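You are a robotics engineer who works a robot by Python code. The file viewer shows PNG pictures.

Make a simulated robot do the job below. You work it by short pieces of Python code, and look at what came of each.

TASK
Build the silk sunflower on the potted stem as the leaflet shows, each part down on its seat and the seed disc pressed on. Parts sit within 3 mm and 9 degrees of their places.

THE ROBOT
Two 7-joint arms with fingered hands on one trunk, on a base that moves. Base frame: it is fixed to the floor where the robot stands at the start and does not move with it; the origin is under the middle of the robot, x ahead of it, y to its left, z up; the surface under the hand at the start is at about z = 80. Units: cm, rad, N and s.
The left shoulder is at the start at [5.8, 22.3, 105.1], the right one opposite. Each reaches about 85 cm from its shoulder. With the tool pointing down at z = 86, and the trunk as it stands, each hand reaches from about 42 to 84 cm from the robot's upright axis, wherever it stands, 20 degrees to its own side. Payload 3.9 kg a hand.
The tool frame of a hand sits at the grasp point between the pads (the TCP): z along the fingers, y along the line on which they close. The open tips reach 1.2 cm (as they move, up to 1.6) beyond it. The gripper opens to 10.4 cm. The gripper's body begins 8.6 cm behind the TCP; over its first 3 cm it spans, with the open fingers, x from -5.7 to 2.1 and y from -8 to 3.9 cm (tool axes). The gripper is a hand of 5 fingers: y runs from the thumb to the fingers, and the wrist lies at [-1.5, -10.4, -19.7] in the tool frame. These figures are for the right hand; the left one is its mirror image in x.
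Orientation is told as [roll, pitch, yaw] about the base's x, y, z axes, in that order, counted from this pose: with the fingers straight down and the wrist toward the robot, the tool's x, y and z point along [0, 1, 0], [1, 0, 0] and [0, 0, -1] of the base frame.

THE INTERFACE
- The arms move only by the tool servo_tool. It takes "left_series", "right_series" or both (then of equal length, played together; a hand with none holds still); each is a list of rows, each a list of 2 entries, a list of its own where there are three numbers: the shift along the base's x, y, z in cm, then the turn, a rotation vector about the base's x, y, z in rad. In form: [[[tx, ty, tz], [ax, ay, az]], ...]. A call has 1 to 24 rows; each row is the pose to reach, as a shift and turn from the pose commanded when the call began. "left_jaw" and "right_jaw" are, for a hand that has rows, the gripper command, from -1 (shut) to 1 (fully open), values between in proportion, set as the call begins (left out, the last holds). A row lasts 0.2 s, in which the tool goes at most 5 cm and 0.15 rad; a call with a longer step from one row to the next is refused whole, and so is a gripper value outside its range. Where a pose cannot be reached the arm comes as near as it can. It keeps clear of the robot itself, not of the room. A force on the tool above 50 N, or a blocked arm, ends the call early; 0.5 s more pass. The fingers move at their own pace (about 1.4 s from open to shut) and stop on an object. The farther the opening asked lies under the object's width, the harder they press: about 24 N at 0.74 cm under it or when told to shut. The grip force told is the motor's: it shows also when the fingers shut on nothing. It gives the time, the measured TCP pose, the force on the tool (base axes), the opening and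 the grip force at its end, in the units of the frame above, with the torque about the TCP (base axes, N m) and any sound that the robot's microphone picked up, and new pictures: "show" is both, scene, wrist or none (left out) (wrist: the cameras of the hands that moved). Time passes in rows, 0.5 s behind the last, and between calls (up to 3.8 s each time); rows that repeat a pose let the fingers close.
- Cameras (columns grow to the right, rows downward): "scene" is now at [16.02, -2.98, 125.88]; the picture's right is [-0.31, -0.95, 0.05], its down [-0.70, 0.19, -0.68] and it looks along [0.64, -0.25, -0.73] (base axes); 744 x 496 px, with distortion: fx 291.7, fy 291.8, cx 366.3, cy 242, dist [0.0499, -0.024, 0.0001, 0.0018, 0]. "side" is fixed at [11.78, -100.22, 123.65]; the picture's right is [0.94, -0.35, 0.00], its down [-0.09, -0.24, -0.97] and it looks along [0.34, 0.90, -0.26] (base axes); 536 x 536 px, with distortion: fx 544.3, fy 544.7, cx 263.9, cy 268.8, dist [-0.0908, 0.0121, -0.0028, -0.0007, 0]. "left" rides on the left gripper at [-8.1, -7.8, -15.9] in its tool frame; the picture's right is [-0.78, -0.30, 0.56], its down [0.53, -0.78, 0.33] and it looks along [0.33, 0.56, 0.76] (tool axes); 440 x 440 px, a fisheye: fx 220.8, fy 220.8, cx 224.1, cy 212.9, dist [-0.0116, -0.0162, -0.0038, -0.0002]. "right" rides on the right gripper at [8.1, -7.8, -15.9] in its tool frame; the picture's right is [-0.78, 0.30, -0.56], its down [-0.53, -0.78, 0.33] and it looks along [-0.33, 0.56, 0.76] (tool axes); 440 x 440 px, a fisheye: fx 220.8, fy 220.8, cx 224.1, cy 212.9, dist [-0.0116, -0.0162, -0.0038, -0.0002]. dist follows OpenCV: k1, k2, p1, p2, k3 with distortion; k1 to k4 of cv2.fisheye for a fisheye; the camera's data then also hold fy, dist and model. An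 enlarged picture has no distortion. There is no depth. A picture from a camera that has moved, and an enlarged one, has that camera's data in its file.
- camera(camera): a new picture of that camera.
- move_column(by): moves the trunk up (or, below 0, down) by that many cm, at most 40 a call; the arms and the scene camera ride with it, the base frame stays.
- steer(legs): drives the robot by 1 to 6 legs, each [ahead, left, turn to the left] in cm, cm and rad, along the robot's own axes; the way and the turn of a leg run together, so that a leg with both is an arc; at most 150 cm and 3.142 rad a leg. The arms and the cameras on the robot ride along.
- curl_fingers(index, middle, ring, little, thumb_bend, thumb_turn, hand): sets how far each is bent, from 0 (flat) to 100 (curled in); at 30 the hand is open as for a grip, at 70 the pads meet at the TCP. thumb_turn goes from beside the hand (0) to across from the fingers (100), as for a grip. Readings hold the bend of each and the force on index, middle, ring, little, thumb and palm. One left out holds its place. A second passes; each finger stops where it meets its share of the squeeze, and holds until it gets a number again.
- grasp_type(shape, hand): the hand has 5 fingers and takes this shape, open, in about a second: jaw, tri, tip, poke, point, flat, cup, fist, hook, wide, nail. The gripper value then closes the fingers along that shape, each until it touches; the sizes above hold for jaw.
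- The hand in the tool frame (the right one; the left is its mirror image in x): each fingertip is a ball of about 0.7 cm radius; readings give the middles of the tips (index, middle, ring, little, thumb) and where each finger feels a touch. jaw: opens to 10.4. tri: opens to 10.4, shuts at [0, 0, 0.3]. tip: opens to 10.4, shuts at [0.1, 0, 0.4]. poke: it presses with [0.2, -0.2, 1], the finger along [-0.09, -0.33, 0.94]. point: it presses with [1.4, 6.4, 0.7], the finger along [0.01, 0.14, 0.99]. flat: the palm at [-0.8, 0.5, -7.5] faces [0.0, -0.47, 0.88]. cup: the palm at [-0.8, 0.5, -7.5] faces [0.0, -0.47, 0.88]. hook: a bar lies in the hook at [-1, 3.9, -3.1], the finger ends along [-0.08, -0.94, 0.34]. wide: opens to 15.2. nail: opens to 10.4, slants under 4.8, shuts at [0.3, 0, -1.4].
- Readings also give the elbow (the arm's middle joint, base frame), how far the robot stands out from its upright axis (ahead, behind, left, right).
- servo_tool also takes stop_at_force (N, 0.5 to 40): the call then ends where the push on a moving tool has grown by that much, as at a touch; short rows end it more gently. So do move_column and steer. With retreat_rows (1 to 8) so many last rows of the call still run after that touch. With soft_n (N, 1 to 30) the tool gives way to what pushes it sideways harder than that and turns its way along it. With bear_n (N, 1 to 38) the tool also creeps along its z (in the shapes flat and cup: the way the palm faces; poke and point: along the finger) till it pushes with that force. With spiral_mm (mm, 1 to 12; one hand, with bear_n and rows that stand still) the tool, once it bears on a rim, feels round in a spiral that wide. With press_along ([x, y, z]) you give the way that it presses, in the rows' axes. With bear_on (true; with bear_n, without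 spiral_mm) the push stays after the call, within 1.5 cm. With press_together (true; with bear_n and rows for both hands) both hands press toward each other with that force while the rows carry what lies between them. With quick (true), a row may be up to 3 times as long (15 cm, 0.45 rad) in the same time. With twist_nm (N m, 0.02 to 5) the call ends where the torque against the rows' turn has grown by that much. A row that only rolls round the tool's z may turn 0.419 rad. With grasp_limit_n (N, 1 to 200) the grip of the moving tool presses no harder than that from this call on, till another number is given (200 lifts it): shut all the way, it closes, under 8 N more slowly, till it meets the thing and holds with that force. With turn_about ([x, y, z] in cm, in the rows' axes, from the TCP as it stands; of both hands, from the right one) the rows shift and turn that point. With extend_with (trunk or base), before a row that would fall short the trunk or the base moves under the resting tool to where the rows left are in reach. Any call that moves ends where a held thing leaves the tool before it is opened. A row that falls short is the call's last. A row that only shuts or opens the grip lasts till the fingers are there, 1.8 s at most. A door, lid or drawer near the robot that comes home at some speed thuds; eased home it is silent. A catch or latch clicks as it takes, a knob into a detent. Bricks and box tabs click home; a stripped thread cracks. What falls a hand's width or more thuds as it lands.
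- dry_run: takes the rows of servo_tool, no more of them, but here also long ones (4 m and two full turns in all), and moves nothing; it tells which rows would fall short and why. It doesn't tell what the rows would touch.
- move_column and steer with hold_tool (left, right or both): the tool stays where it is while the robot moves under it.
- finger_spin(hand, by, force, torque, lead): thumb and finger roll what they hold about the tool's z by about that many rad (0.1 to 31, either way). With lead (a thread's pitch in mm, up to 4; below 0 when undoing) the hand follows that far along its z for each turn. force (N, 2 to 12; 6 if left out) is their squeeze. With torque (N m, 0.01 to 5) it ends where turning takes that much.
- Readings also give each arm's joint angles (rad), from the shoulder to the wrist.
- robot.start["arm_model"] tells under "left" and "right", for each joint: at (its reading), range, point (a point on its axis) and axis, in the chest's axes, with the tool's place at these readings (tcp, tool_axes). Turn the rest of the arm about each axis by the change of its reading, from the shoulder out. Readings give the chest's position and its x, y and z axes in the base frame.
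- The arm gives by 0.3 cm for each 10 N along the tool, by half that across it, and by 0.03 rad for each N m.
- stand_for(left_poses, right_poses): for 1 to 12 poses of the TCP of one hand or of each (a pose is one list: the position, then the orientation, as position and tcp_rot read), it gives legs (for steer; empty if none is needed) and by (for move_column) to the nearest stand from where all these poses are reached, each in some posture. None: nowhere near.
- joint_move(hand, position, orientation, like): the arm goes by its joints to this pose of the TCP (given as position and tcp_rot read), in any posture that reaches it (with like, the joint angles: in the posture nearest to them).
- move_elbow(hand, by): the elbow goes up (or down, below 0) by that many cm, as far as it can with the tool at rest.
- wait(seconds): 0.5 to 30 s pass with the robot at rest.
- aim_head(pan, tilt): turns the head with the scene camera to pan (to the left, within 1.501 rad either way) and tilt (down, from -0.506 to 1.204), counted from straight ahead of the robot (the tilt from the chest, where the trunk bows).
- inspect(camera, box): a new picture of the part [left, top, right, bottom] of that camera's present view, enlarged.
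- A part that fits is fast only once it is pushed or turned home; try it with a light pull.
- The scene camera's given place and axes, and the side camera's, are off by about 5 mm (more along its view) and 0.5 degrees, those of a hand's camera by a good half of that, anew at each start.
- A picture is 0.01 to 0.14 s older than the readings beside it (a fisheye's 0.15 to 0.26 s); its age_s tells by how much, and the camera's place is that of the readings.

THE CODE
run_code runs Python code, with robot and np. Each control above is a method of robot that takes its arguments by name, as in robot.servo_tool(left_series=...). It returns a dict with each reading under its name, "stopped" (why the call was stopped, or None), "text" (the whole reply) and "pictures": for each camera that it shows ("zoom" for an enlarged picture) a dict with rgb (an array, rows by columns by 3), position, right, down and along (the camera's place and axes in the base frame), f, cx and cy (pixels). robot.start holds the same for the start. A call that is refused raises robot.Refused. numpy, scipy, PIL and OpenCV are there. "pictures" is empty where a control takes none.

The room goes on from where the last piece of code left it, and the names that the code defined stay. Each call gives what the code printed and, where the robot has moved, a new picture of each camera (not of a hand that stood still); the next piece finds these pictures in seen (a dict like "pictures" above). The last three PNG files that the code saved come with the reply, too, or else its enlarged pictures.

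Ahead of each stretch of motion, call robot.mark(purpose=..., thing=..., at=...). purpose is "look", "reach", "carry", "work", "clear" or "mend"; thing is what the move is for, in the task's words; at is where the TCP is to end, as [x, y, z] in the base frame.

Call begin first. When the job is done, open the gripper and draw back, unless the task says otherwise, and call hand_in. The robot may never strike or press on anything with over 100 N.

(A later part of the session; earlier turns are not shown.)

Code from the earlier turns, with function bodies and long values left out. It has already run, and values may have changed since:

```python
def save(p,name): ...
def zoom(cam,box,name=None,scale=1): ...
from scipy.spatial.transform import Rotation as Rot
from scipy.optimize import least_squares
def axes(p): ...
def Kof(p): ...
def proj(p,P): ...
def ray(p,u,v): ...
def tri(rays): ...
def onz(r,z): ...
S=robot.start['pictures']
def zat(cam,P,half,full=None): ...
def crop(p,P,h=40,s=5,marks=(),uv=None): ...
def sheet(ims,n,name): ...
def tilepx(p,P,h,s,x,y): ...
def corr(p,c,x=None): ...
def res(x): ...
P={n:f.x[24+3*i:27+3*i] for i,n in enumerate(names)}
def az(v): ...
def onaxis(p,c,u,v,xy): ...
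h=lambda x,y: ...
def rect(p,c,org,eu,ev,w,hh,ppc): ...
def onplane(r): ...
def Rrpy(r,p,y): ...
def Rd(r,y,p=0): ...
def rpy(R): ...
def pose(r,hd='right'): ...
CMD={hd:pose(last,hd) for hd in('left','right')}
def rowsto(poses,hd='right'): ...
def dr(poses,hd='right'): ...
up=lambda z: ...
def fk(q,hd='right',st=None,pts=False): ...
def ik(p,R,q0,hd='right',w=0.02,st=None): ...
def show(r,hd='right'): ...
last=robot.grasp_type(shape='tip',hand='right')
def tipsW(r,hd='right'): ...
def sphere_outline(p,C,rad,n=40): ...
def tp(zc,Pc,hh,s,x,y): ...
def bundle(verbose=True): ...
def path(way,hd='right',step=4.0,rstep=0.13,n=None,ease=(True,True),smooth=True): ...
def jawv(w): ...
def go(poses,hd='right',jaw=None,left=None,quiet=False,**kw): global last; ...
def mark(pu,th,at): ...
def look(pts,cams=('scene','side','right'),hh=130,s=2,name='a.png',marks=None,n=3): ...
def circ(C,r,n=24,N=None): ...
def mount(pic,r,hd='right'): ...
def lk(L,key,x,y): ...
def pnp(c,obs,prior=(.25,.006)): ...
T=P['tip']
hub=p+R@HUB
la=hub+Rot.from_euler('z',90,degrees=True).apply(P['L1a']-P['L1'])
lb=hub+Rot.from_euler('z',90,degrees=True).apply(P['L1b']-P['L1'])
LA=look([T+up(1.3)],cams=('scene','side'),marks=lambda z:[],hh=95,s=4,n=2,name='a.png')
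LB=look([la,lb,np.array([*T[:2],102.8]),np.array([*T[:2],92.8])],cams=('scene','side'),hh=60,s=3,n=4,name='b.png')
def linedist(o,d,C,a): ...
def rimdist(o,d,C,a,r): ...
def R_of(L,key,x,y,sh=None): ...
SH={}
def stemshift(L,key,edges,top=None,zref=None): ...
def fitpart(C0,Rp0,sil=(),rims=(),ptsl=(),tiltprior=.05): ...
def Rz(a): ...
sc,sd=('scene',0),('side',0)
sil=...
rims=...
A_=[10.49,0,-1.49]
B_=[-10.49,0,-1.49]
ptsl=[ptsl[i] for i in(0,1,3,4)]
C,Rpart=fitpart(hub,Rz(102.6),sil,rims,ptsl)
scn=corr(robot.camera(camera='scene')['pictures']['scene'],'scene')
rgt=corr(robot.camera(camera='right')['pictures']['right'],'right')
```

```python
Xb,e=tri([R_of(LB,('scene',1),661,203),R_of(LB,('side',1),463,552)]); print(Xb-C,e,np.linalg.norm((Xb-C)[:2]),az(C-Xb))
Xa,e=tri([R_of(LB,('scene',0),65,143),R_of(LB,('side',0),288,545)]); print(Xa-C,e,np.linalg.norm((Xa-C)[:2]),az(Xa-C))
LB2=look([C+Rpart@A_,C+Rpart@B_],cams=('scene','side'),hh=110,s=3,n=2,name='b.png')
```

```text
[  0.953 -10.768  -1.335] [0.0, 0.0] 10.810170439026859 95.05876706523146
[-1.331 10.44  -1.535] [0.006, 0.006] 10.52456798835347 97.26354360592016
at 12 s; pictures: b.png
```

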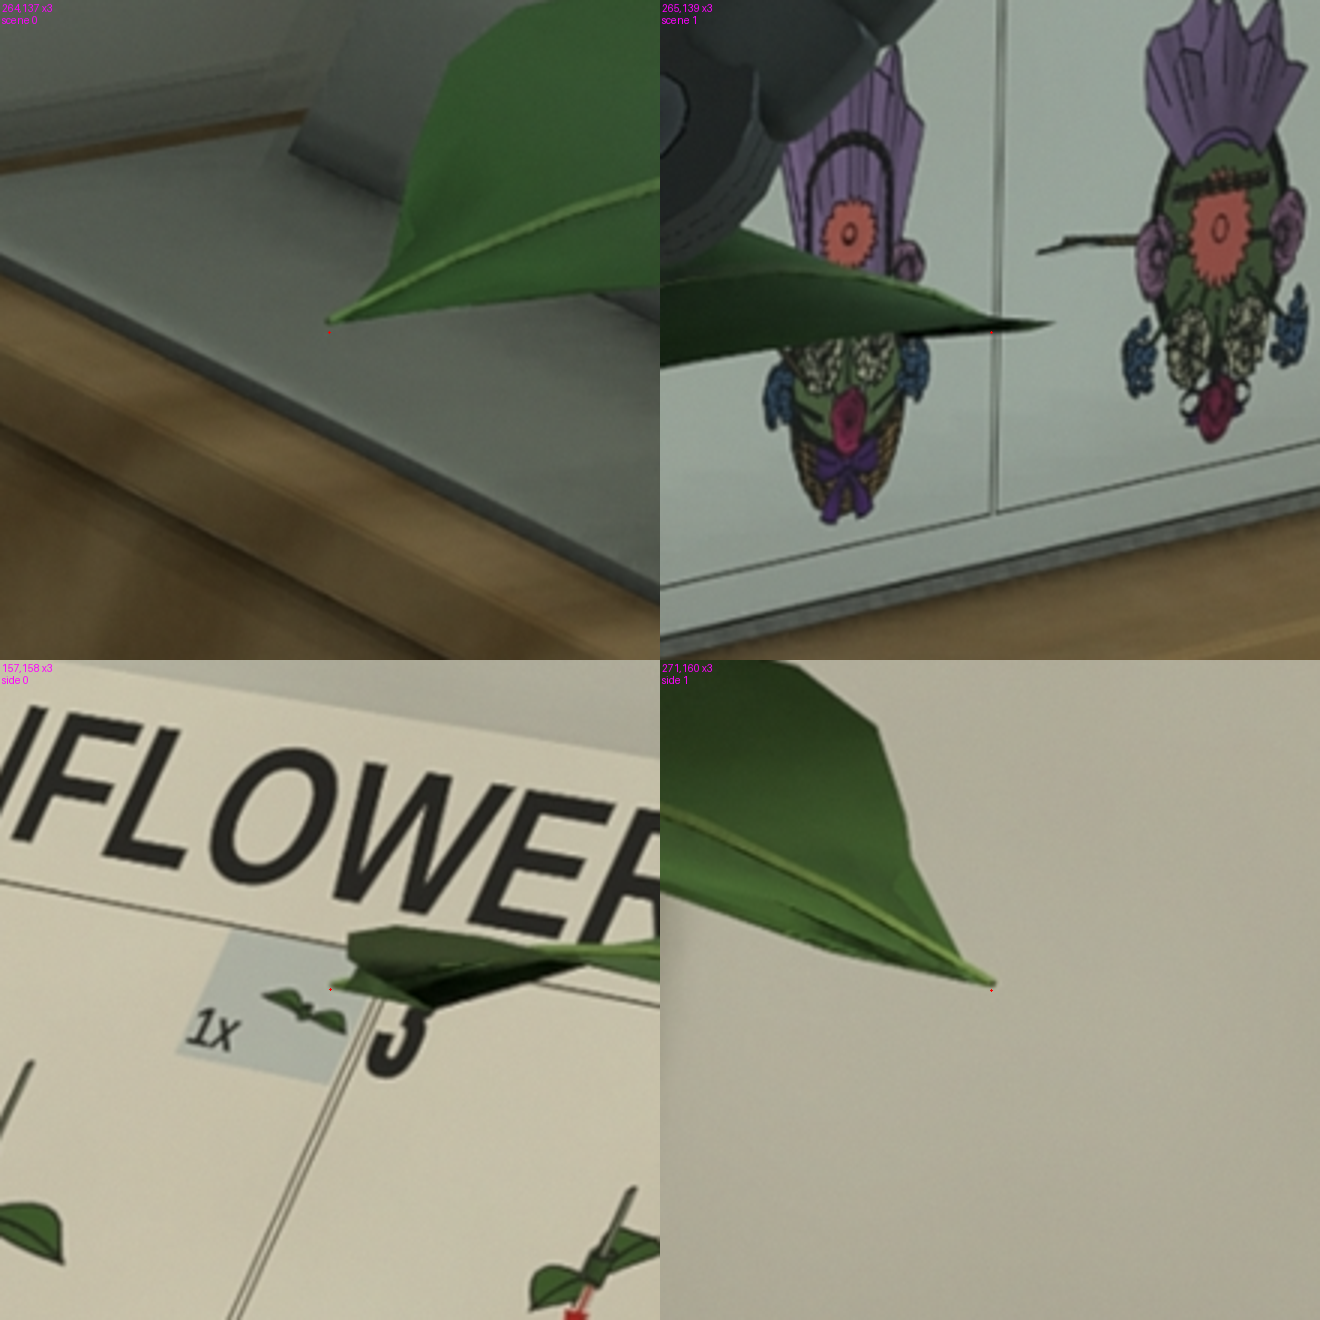

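```python
def grasp_frame(C,Rpart):
    p,R=CMD['right']; return (Rpart.T@(p-C),Rpart.T@R)
def tool_for(GF,C,Rpart): return (np.array(C)+Rpart@GF[0],Rpart@GF[1])
GF=grasp_frame(C,Rpart)
ax=lambda z:np.array([T[0],T[1],z])
way=[tool_for(GF,ax(z),Rz(y)) for z,y in[(111.8,97.3),(111.2,97.3),(110.2,97.5),(108.7,98.3),(107,99.3),(105.2,100.4),(103.4,101.5),(101.8,102.3),(100.9,102.6),(100.6,102.6)]]
dr(way+[tool_for(GF,ax(95),Rz(102.6))])
go(way,stop_at_force=3)
hub=ax(100.6)
LA=look([ax(99.2)],cams=('scene','side'),marks=lambda z:[(proj(z,circ(hub-up(2),1.045)),(255,0,0)),(proj(z,circ(ax(97.8),.64)),(255,255,0))],hh=95,s=4,n=2,name='a.png')
LB=look([ax(104)],cams=('scene','side','right'),marks=lambda z:[],hh=220,s=1,n=3,name='b.png')
```

```text
every row is in reach
right fingertips at the last pose, as now bent (base frame): [[59.4, -43.3, 94.6], [59.0, -47.3, 99.8], [59.6, -48.9, 99.8], [60.1, -50.1, 99.7], [56.7, -44.8, 94.6]]
stopped: None | t 17.6 | pos [58.17, -44.29, 100.52] rpy [24.293 -1.031 25.153] F [0.1, -0.6, 0.6] M [-0.01, 0.0, -0.01] w 2.03 grip 8.4
  tips [[0.09, 1.54, 0.28], [-0.89, -0.23, -5.72], [-2.58, -0.47, -6.59], [-3.64, -0.57, -6.97], [-0.05, -1.42, 0.14]] ff [7.6, 0.0, 0.0, 0.1, 7.5, 0.0] bend [64.0, 100.0, 100.0, 100.0, 64.0, 100.0]
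  q [-0.995, 2.135, 1.265, 0.815, 2.395, -1.412, -0.504] elbow [23.22, -49.09, 112.17] chest [2.07, -0.21, 105.78] base [0.11, 0.06, -0.006]
   ["right joints allow a turn about the tool's z of: [2.094, -0.349]"]
  meas-cmd [-0.006  0.022  0.134] [ 0.271 -0.021 -0.204]
at 18 s; pictures: scene, right, side, a.png, b.png
```

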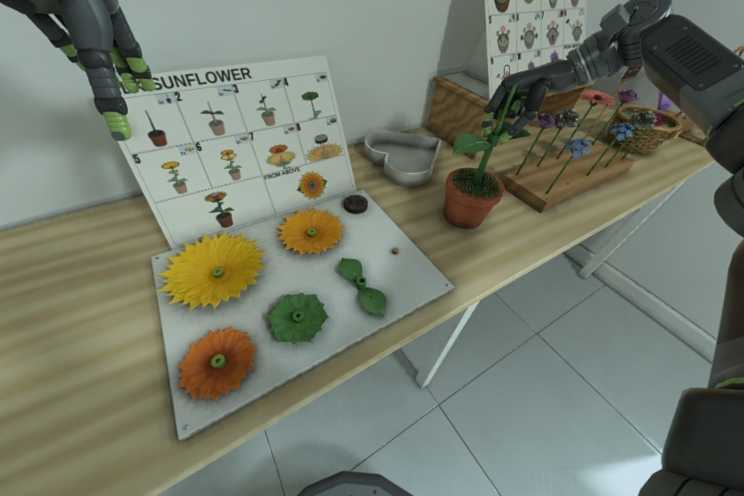

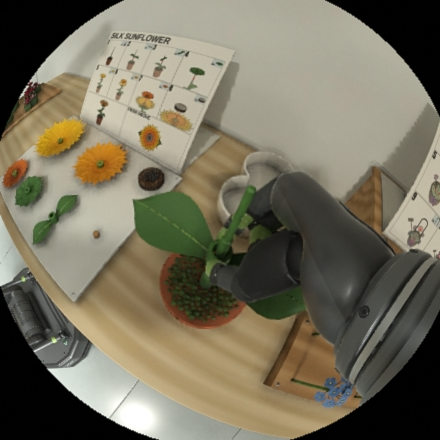

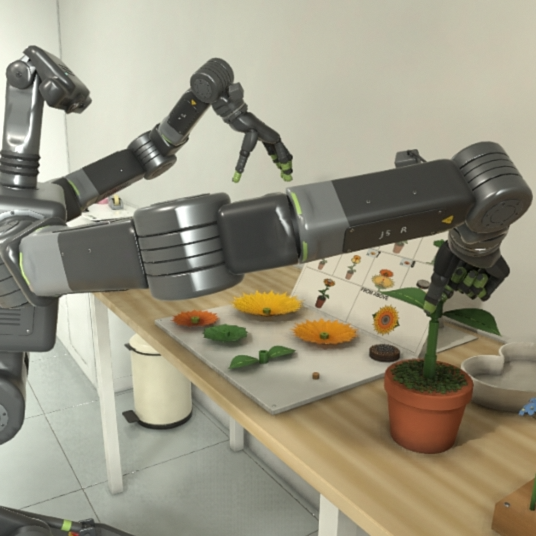

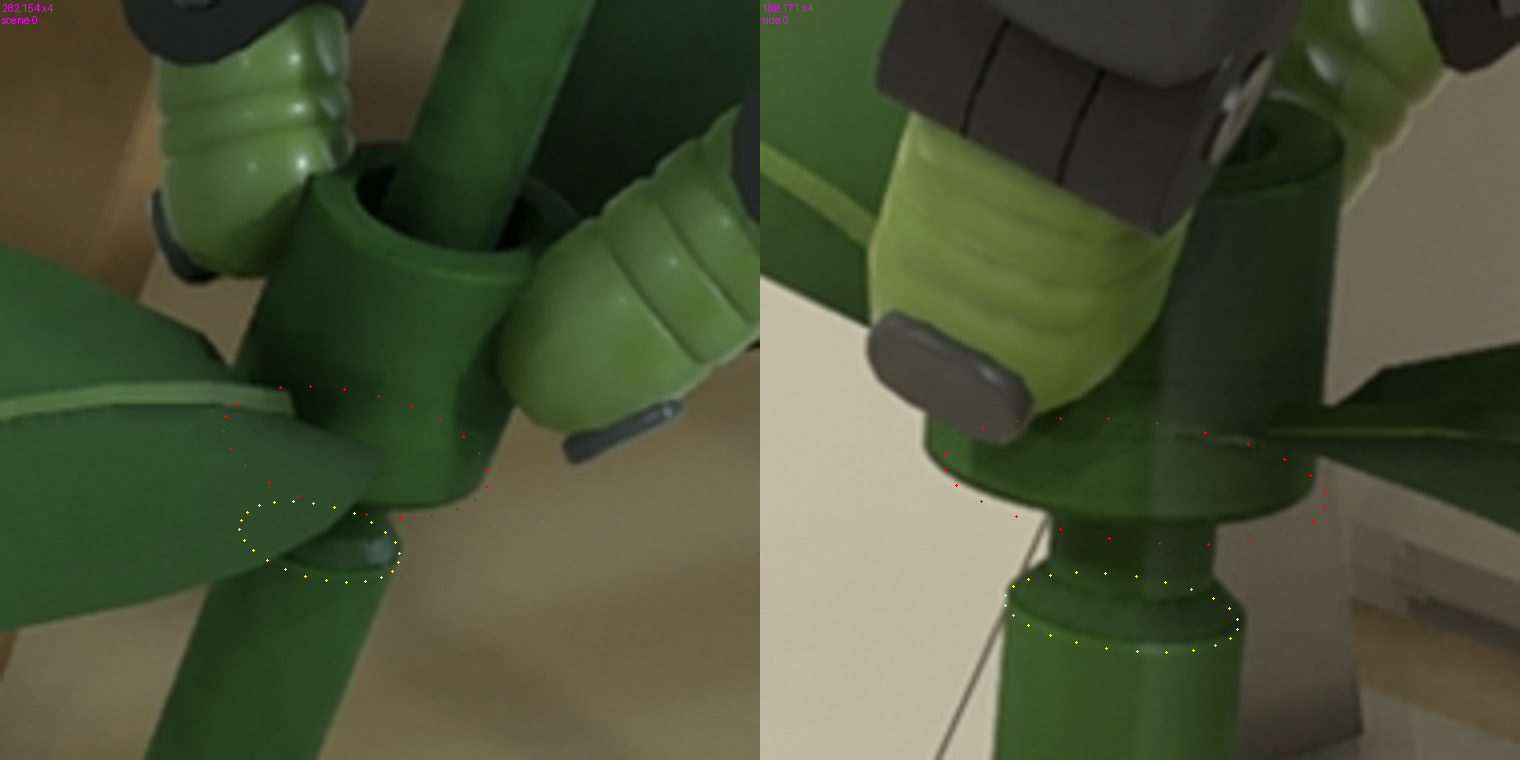

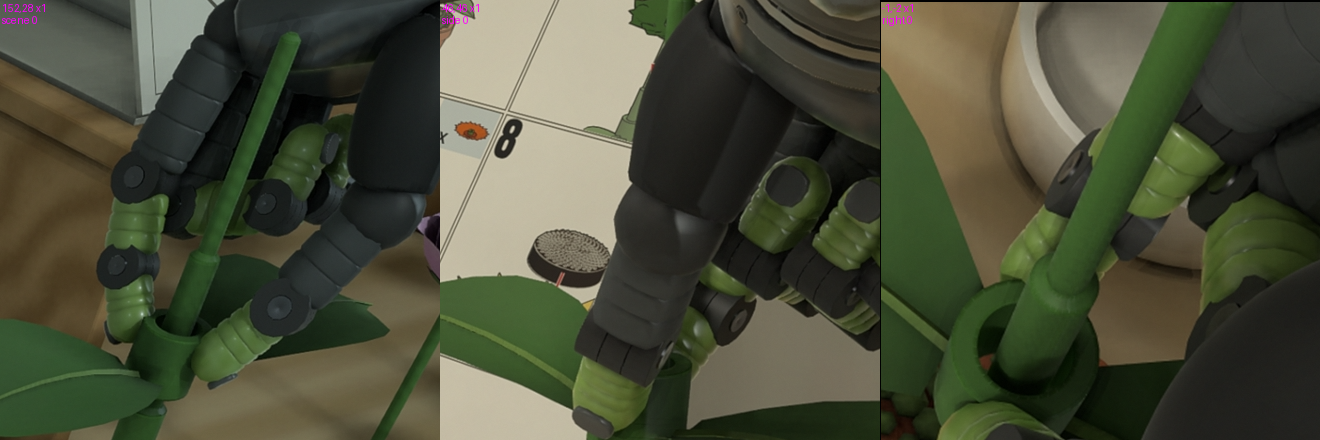

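```python
stemshift(LA,sc,[(205,595),(147,755),(386,590),(319,755)]); stemshift(LA,sd,[(1005,615),(995,755),(1246,625),(1235,755)])
sil=[(R_of(LA,sc,*q),1.06) for q in[(311,182),(268,280),(232,368),(513,405),(484,472)]]+[(R_of(LA,sd,*q),1.06) for q in[(925,415),(923,442),(1343,150),(1334,280),(1322,400),(1315,470)]]
rims=[(R_of(LA,sc,*q),-2.0,1.04) for q in[(400,507),(450,502)]]+[(R_of(LA,sd,*q),-2.0,1.04) for q in[(960,484),(1040,510),(1230,523),(1290,507)]]
C,Rpart=fitpart(hub,Rz(102.6),sil,rims,[],tiltprior=.01)
print('bottom',C-2*Rpart[:,2]-ax(98))
GF=grasp_frame(C,Rpart)
way=[tool_for(GF,ax(z),Rz(102.6)) for z in[100.4,100.0,99.4,98.4,97.2,96.1,95.5,95.2,95.0,94.85]]
print(way[0][0]-CMD['right'][0])
go(way,stop_at_force=3)
```

```text
shift scene [-0.021 -0.021  0.   ] [np.float64(-0.664), np.float64(-0.642), np.float64(0.657), np.float64(0.65)]
shift side [-0.026  0.021 -0.   ] [np.float64(-0.661), np.float64(-0.646), np.float64(0.649), np.float64(0.657)]
res [-0.03 -0.    0.01 -0.01 -0.01  0.01  0.01 -0.01  0.01  0.01  0.   -0.03 -0.02  0.03  0.    0.    0.01]
top [ 58.125 -43.96  100.7  ] axis [-0.012 -0.015  1.   ] tilt deg 1.1040484161985098 yaw 102.2389904966862
bottom [-0.068  0.116  0.7  ]
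[ 0.09  -0.09  -0.295]
stopped: stopped in row 8 (right hand): the force on the tool changed by as much as was asked; the commanded pose now lies on the row's line, as far along as the tool got | t 20.4 | pos [58.02, -44.33, 95.92] rpy [23.434 -0.229 25.84 ] F [1.4, -0.5, 0.4] M [-0.04, 0.0, 0.01] w 2.09 grip 9.4
  tips [[0.09, 1.54, 0.28], [-0.89, -0.23, -5.72], [-2.58, -0.47, -6.59], [-3.64, -0.57, -6.97], [0.08, -1.34, 0.18]] ff [7.5, 0.0, 0.0, 0.1, 7.3, 0.1] bend [64.0, 100.0, 100.0, 100.0, 63.0, 100.0]
  q [-1.105, 2.105, 1.304, 0.866, 2.372, -1.342, -0.546] elbow [23.25, -49.47, 110.26] chest [1.92, -0.17, 106.05] base [0.11, 0.06, -0.006]
   ["right joints allow a turn about the tool's z of: [2.094, -0.349]", "stopped in row 8 (right hand): the force on the tool changed by as much as was asked; the commanded pose now lies on the row's line, as far along as the tool got"]
  meas-cmd [0. 0. 0.] [0. 0. 0.]
at 20 s; pictures: scene, right, side
```

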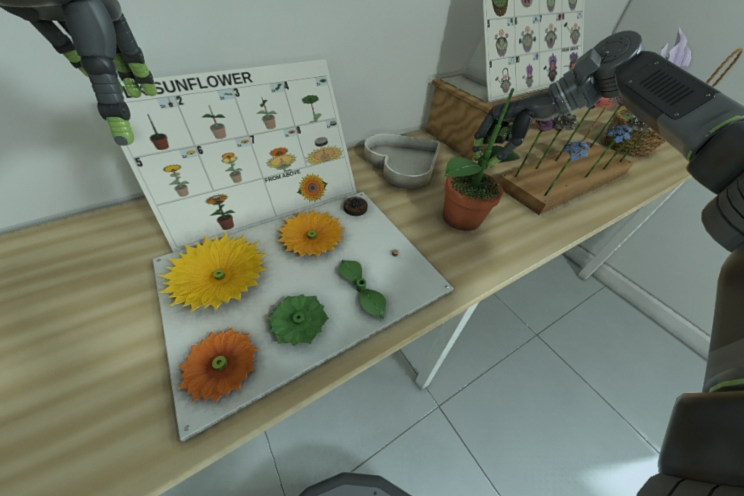

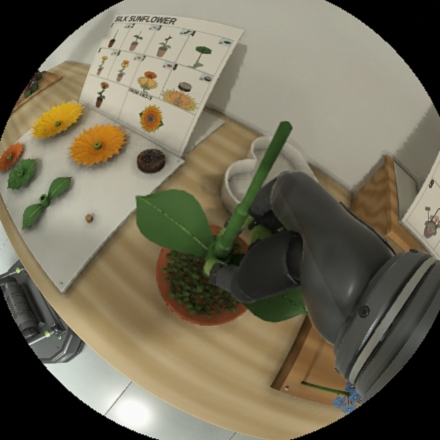

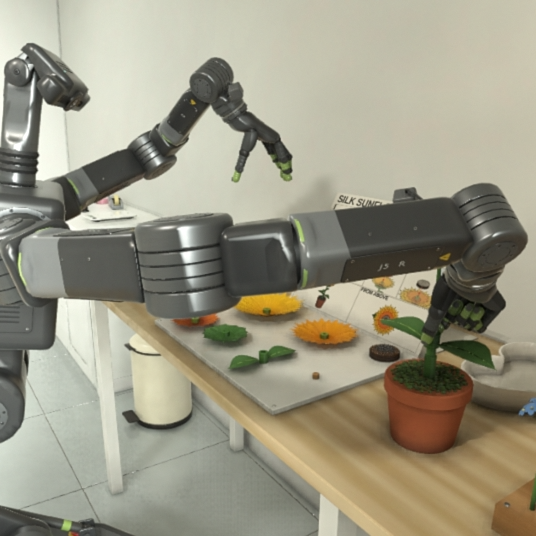

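```python
LA=look([ax(94.4)],cams=('scene','side'),marks=lambda z:[(proj(z,circ(ax(92.8),.835)),(255,255,0))],hh=95,s=4,n=2,name='a.png')
LB=look([ax(109.19),ax(89.6),ax(80.5)],cams=('scene','side'),marks=lambda z:[(proj(z,T),(255,0,0)),(proj(z,circ(ax(89.6),6.05,60)),(255,255,0)),(proj(z,circ(ax(80.1),4.5,60)),(255,255,0))],hh=250,s=1,n=3,name='b.png')
print(last['text'])
```

```text
time: 20.4
left_position: [53.38, 9.61, 112.23]
left_tcp_rot: [0.001, 0.002, 0.0]
left_wrist_force: [-0.4, 0.3, -0.8]
left_ft_torque: [0.01, 0.0, -0.04]
left_gripper_width: 10.38
left_finger_force: 0.1
left_shape: jaw
left_bend: [30.0, 30.0, 30.0, 30.0, 30.0, 97.0]
left_finger forces: [0.1, 0.0, 0.0, 0.0, 0.0, 0.0]
left_fingertips: [[-0.53, 5.82, 0.25], [1.08, 5.89, 0.44], [2.76, 6.1, 0.0], [4.31, 5.68, -1.87], [0.02, -5.88, 0.15]]
left_joint angles: [2.056, 0.463, -1.141, 1.593, -1.864, 1.848, -2.114]
left_elbow: [33.76, 35.05, 115.91]
right_position: [58.02, -44.33, 95.92]
right_tcp_rot: [0.409, -0.004, 0.451]
right_wrist_force: [1.4, -0.5, 0.4]
right_ft_torque: [-0.04, 0.0, 0.01]
right_gripper_width: 2.09
right_finger_force: 9.4
right_shape: tip
right_bend: [64.0, 100.0, 100.0, 100.0, 63.0, 100.0]
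right_finger forces: [7.5, 0.0, 0.0, 0.1, 7.3, 0.1]
right_fingertips: [[0.09, 1.54, 0.28], [-0.89, -0.23, -5.72], [-2.58, -0.47, -6.59], [-3.64, -0.57, -6.97], [0.08, -1.34, 0.18]]
right_touch: [[0.11, 1.12, 0.27], -, -, -, [0.12, -0.9, 0.23]]
right_joint angles: [-1.105, 2.105, 1.304, 0.866, 2.372, -1.342, -0.546]
right_elbow: [23.25, -49.47, 110.26]
right joints allow a turn about the tool's z of: [2.094, -0.349]
trunk travel left (down, up): [-18.1, 21.1]
robot x, y, heading: [0.11, 0.06, -0.006]
stands out: [64.5, 42.2, 42.7, 63.2]
chest position: [1.92, -0.17, 106.05]
chest axes: [[0.9867, 0.0002, -0.1627], [0.0, 1.0, 0.0016], [0.1627, -0.0016, 0.9867]]
head pan, tilt: [-0.321, 0.654]
stopped in row 8 (right hand): the force on the tool changed by as much as was asked; the commanded pose now lies on the row's line, as far along as the tool got
at 20 s; pictures: a.png, b.png
```

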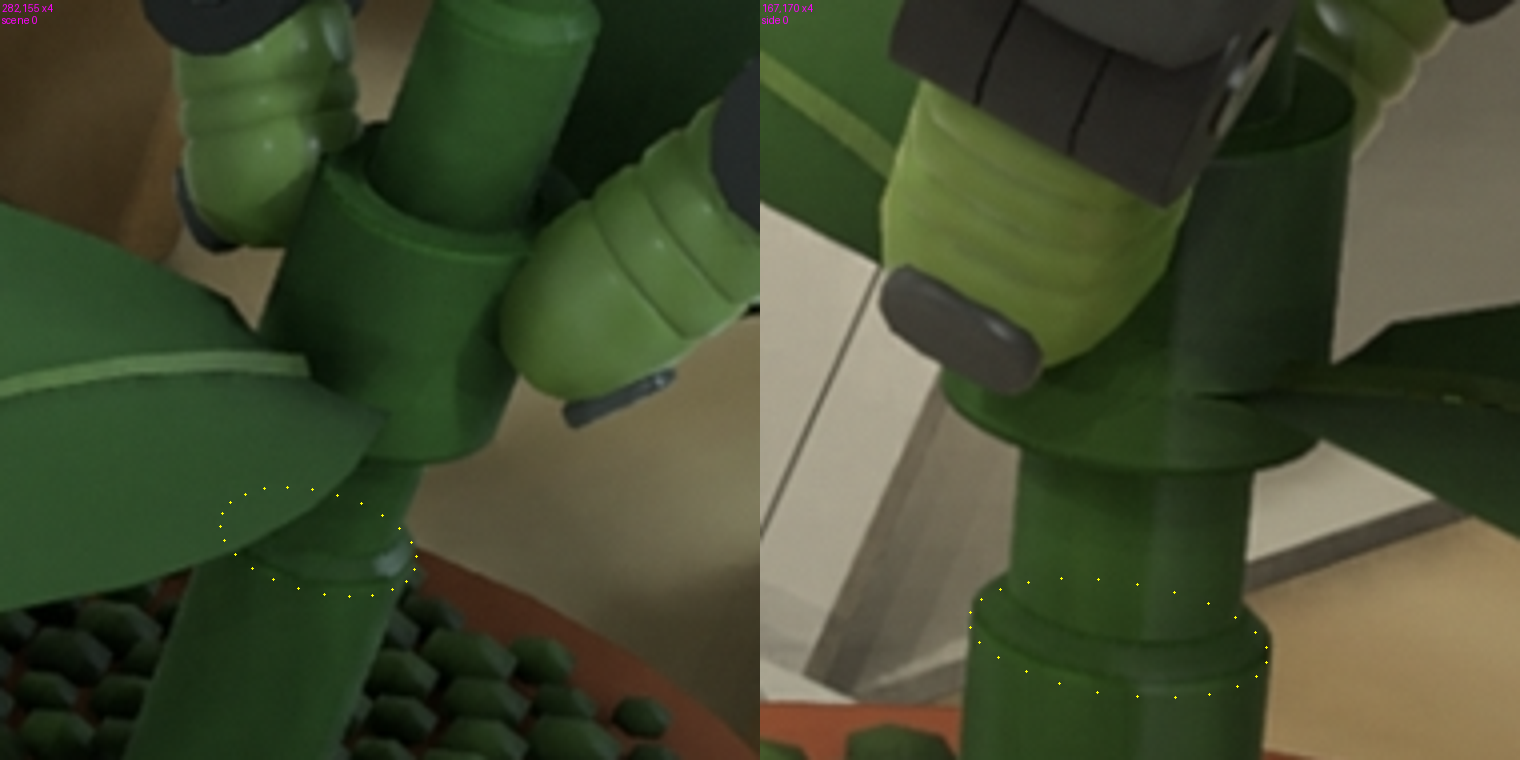

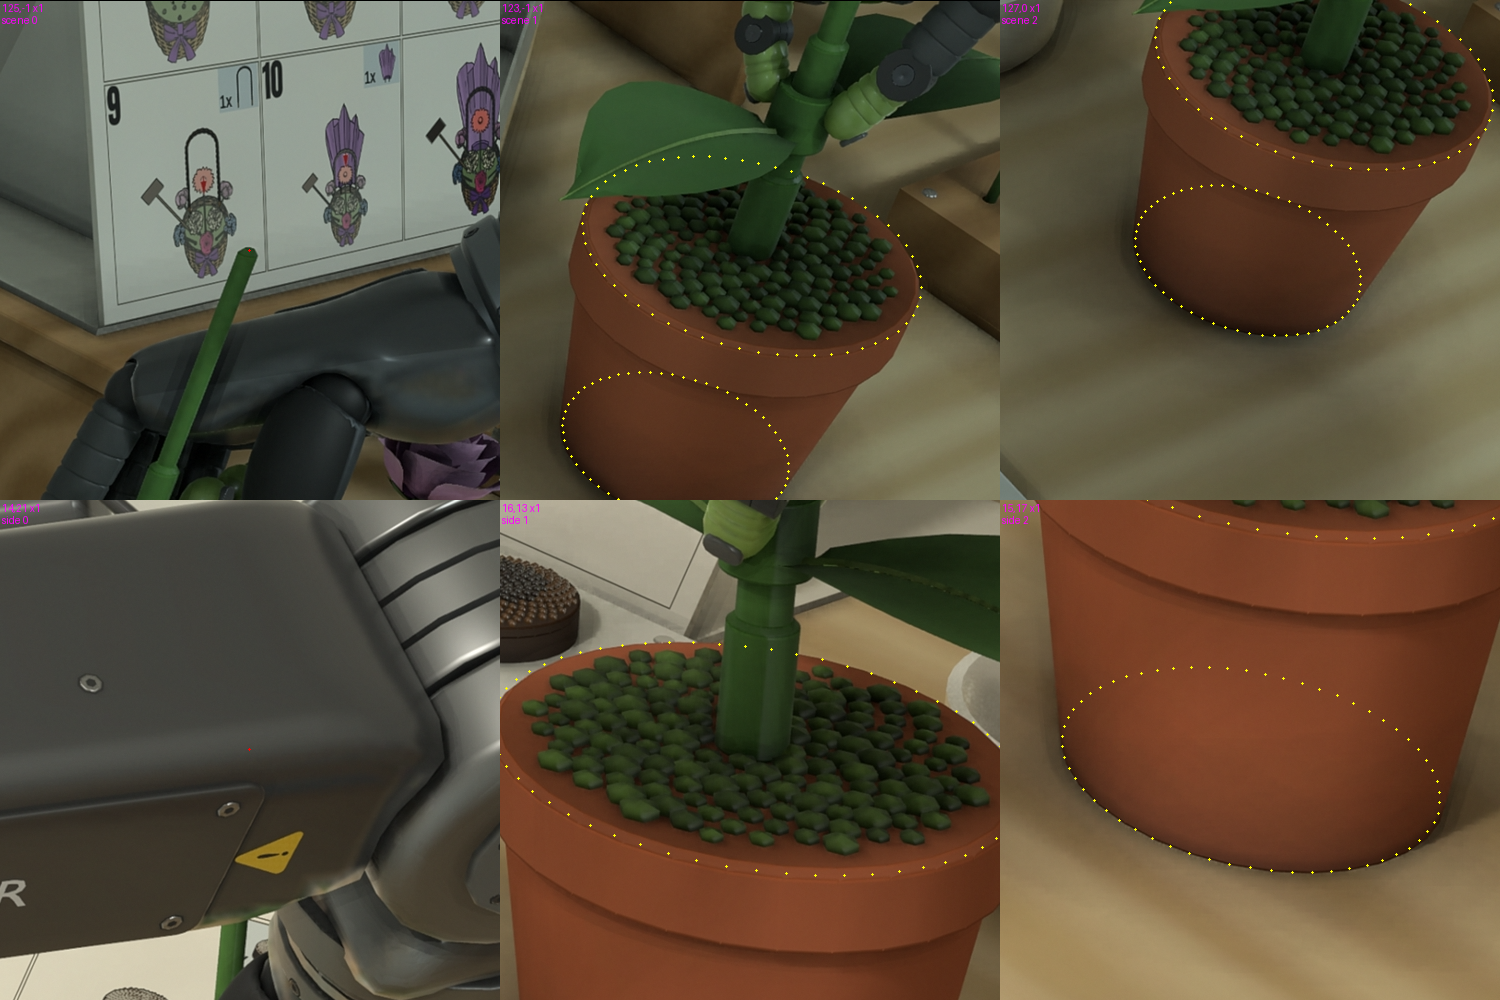

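```python
pc=way[-1][0].copy(); pc[2]=95.85; Rc=way[-1][1]; CMD['right']=(pc,Rc)
mark('carry','large leaf pair',pc+up(-1.15))
way=[(pc+[.08,-.02,z],Rc) for z in(-.3,-.7,-1.0,-1.2)]
go(way,stop_at_force=4)
LA=look([ax(93.8)],cams=('scene','side'),marks=lambda z:[(proj(z,circ(ax(92.8),.835)),(255,255,0))],hh=95,s=4,n=2,name='a.png')
```

```text
stopped: None | t 21.8 | pos [58.23, -44.19, 94.75] rpy [23.434 -0.229 25.84 ] F [0.4, -0.3, 0.6] M [0.01, -0.02, -0.01] w 1.9 grip 8.6
  tips [[0.12, 1.57, 0.22], [-0.89, -0.23, -5.72], [-2.58, -0.47, -6.59], [-3.64, -0.57, -6.97], [0.11, -1.44, 0.35]] ff [6.9, 0.0, 0.0, 0.0, 7.0, 0.2] bend [64.0, 100.0, 100.0, 100.0, 65.0, 100.0]
  q [-1.091, 2.105, 1.23, 0.874, 2.424, -1.307, -0.576] elbow [23.25, -49.47, 110.26] chest [1.92, -0.17, 106.0] base [0.11, 0.06, -0.006]
   ["right joints allow a turn about the tool's z of: [2.094, -0.349]"]
  meas-cmd [-0.116  0.231  0.1  ] [ 0.035 -0.329  0.109]
at 22 s; pictures: scene, right, side, a.png
```

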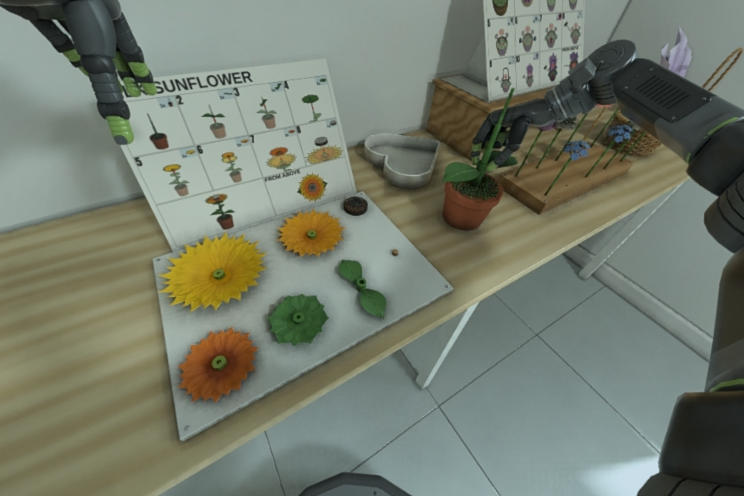

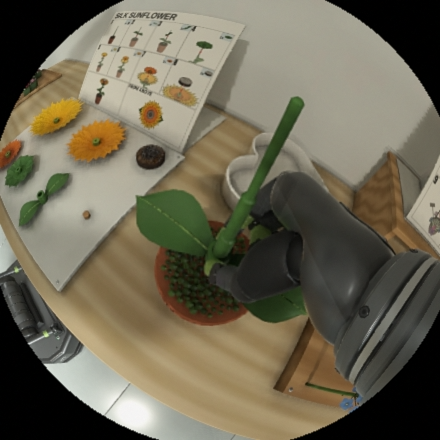

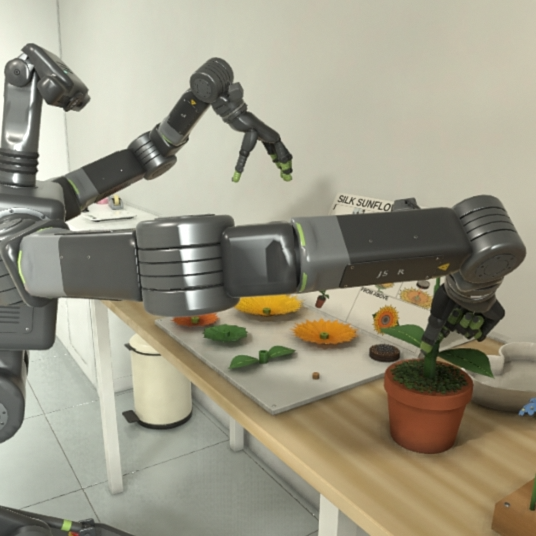

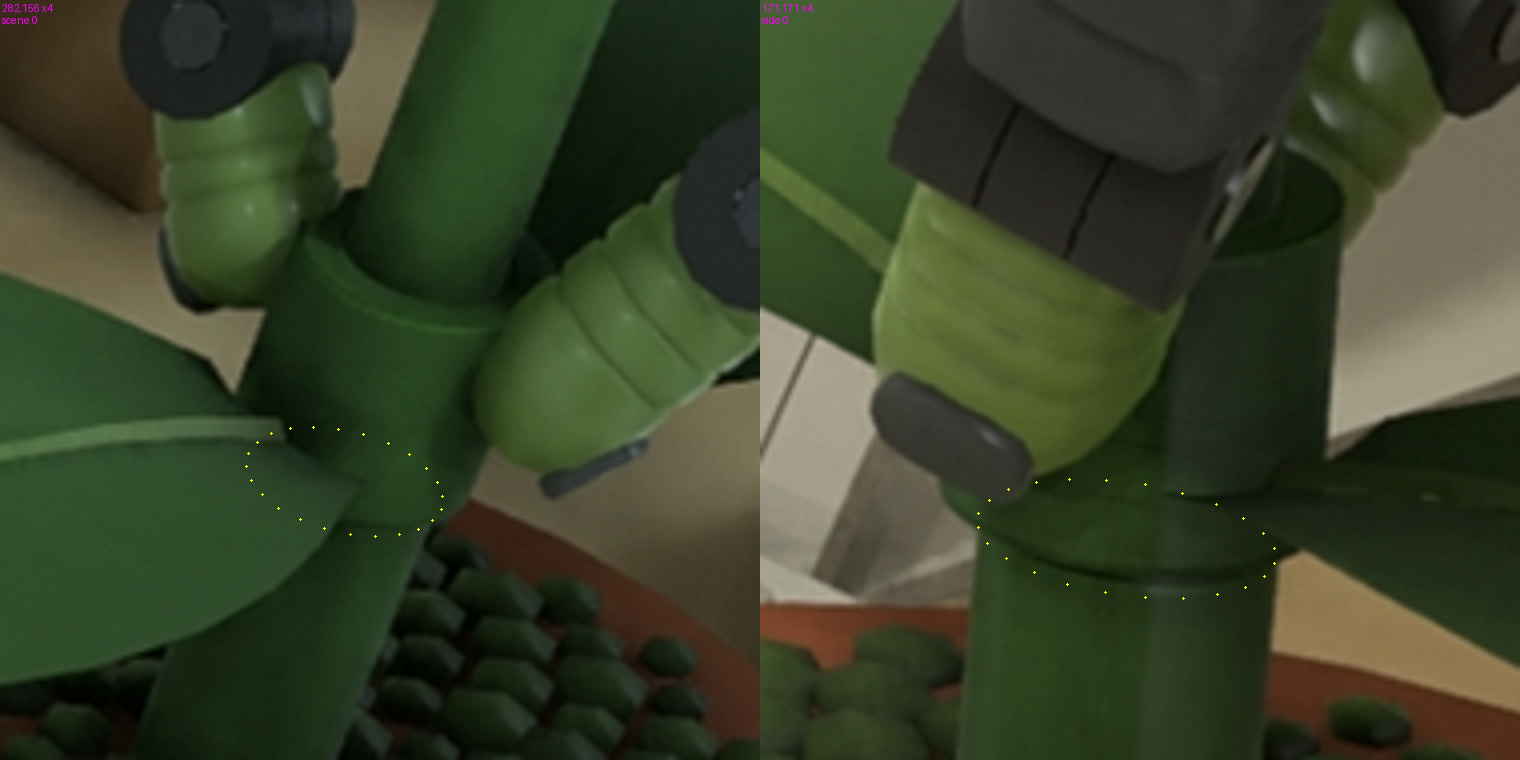

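```python
def chain(*parts):
    sv=CMD['right']; out=[]
    for q in parts:
        w=q() if callable(q) else q
        out+=w; CMD['right']=w[-1]
    CMD['right']=sv; return out
p0,Rc=CMD['right']; PIN=np.array([0.1,0.05,0.3])
for ro,y in((22,-45),(24,-42)):
    Rg=Rd(ro,y); G=P['L2']+up(-.5)-Rg@PIN
    way=chain([(p0,Rc),(p0+[.05,-.15,1],Rc),(p0+[.2,-.5,3.5],Rc)],lambda:path([(p0+[.3,-.8,11],Rd(23,20)),(p0+[0,-.5,16.3],Rd(22,14)),(p0+[-3,5,17.3],Rd(22,3)),(np.array([48,-22,103]),Rd(ro,-28)),(G+[.3,-.6,8],Rd(ro,y+2)),(G+up(2.8),Rg)],step=4.6,ease=(False,True)))
    print(len(way)); print(robot.dry_run(right_series=rowsto(way+[(G,Rg),(G+up(12),Rg),(T+up(3),Rg),(T+up(-10),Rg)]))['text'])
for p,R in way: print(p,np.degrees(rpy(R)))
```

```text
18
every row is in reach
right fingertips at the last pose, as now bent (base frame): [[59.3, -44.9, 99.1], [55.7, -45.9, 104.3], [54.3, -47.0, 104.5], [53.4, -47.8, 104.4], [57.2, -42.8, 99.1]]
18
every row is in reach
right fingertips at the last pose, as now bent (base frame): [[59.3, -44.8, 99.1], [55.7, -46.1, 104.2], [54.4, -47.3, 104.3], [53.5, -48.2, 104.2], [57.1, -42.8, 99.1]]
[ 58.346 -44.421  94.65 ] [23.546  0.082 25.731]
[ 58.396 -44.571  95.65 ] [23.546  0.082 25.731]
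[ 58.546 -44.921  98.15 ] [23.546  0.082 25.731]
[ 58.639 -45.182 102.554] [23.307  0.025 22.696]
[ 58.628 -45.204 106.968] [22.803 -0.003 18.863]
[ 58.327 -44.899 110.993] [21.998 -0.002 13.78 ]
[ 56.512 -41.687 111.817] [21.986 -0.004  6.868]
[ 54.59  -37.83  111.833] [22.058 -0.013  0.002]
[ 52.875 -33.966 110.784] [22.456 -0.066 -7.088]
[ 51.32  -30.235 109.017] [ 23.018  -0.091 -13.746]
[ 49.894 -26.7   106.796] [ 23.567  -0.067 -19.935]
[ 48.56  -23.371 104.224] [ 23.947  -0.016 -25.666]
[ 47.319 -20.339 101.272] [ 24.      0.007 -30.709]
[ 46.277 -17.759  97.851] [ 24.      0.008 -34.699]
[ 45.447 -15.721  94.031] [ 24.      0.003 -37.979]
[ 44.936 -14.564  89.816] [ 24.     0.   -40.52]
[ 44.762 -14.205  86.976] [ 24.      0.    -41.624]
[ 44.724 -14.147  85.654] [ 24.   0. -42.]
at 22 s; pictures: scene, side
```

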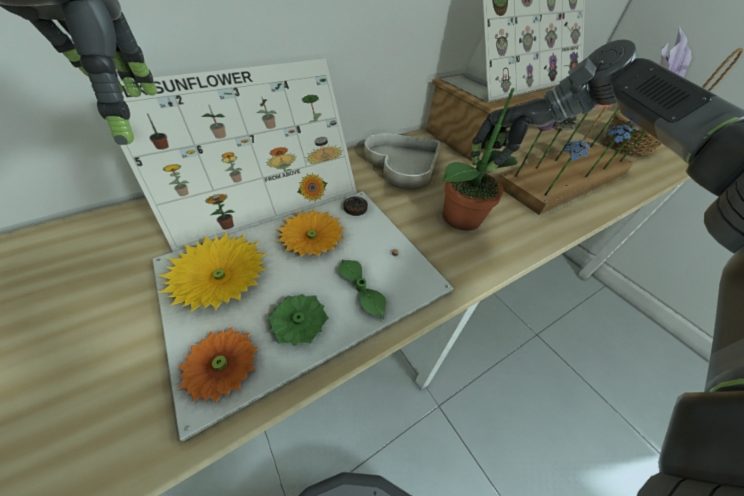

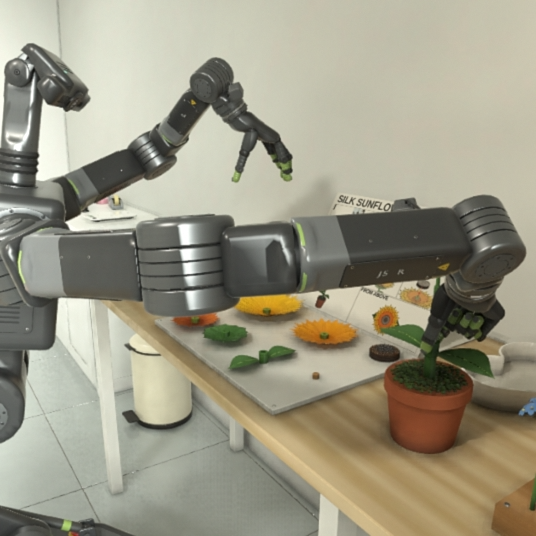

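```python
Rg=Rd(22,-45); G=P['L2']+up(-.5)-Rg@PIN
way=chain([(p0,Rc),(p0+[.05,-.15,1],Rc),(p0+[.2,-.5,3.5],Rc)],lambda:path([(p0+[.3,-.8,11],Rd(23,19)),(p0+[0,-.5,17.6],Rd(22,12))],step=4.6,ease=(False,True)))
mark('clear','large leaf pair',way[-1][0]); go(way,jaw=jawv(3.4))
way=path([(p0+[-4,7,17.4],Rd(22,0)),(np.array([48,-22,103]),Rd(22,-29)),(G+[.3,-.6,8],Rd(22,-43)),(G+up(2.6),Rg)],step=4.6)
mark('reach','small leaf pair',G); go(way)
tw=tipsW(last); print(tw[[0,4]],tw[[0,4]].mean(0))
pts=['L2','L2a','amb','cal','s3','s2']
LK2=look([P[k] for k in pts],cams=('right',),hh=100,s=2,n=3,name='a.png')
LK=look([P['L2']+up(1)],cams=('side','right'),marks=lambda z:[(proj(z,circ(P['L2'],.89)),(255,0,0)),(sphere_outline(z,tw[0],.7),(255,255,0)),(sphere_outline(z,tw[4],.78),(255,255,0))],hh=200,n=2,name='b.png')
LB=look([ax(95)+Rz(102.6)@A_,ax(95)+Rz(102.6)@B_,ax(94)],cams=('scene','side'),hh=70,s=3,n=3,name='c.png')
```

```text
stopped: None | t 24.6 | pos [58.16, -44.8, 112.38] rpy [21.887 -0.057 12.032] F [-0.4, 0.3, -0.4] M [-0.01, -0.02, 0.01] w 3.34 grip 0.0
  tips [[-0.03, 2.43, 0.34], [-0.82, -0.39, -4.8], [-2.53, -0.73, -5.51], [-3.58, -0.96, -6.1], [0.06, -2.52, 0.35]] ff [0.1, 0.1, 0.0, 0.0, 0.0, 0.0] bend [56.0, 93.0, 95.0, 96.0, 57.0, 100.0]
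  q [-0.735, 2.234, 1.173, 0.723, 2.285, -1.471, -0.23] elbow [22.99, -47.01, 118.25] chest [1.9, -0.15, 106.0] base [0.11, 0.06, -0.006]
   ["right joints allow a turn about the tool's z of: [1.396, -0.349]"]
  meas-cmd [-0.186  0.121  0.13 ] [-0.099 -0.08   0.032]
stopped: None | t 28.2 | pos [44.4, -14.03, 85.49] rpy [ 22.116  -0.115 -44.805] F [-0.5, 0.3, 0.0] M [-0.03, -0.02, 0.0] w 3.34 grip 0.2
  tips [[-0.03, 2.43, 0.34], [-0.82, -0.39, -4.8], [-2.53, -0.73, -5.51], [-3.58, -0.96, -6.1], [0.06, -2.52, 0.35]] ff [0.1, 0.1, 0.0, 0.0, 0.0, 0.0] bend [56.0, 93.0, 95.0, 96.0, 57.0, 100.0]
  q [-0.963, 2.525, 0.977, 2.384, 0.929, -1.464, 2.768] elbow [30.65, -39.98, 117.07] chest [1.69, -0.04, 106.56] base [0.11, 0.06, -0.006]
   ["right joints allow a turn about the tool's z of: [0.524, -4.887]"]
  meas-cmd [-0.323  0.101  0.029] [ 0.001 -0.163  0.195]
[[ 46.195 -15.672  85.169]
 [ 42.745 -12.122  85.183]] [ 44.47  -13.897  85.176]
at 28 s; pictures: scene, right, side, a.png, b.png, c.png
```

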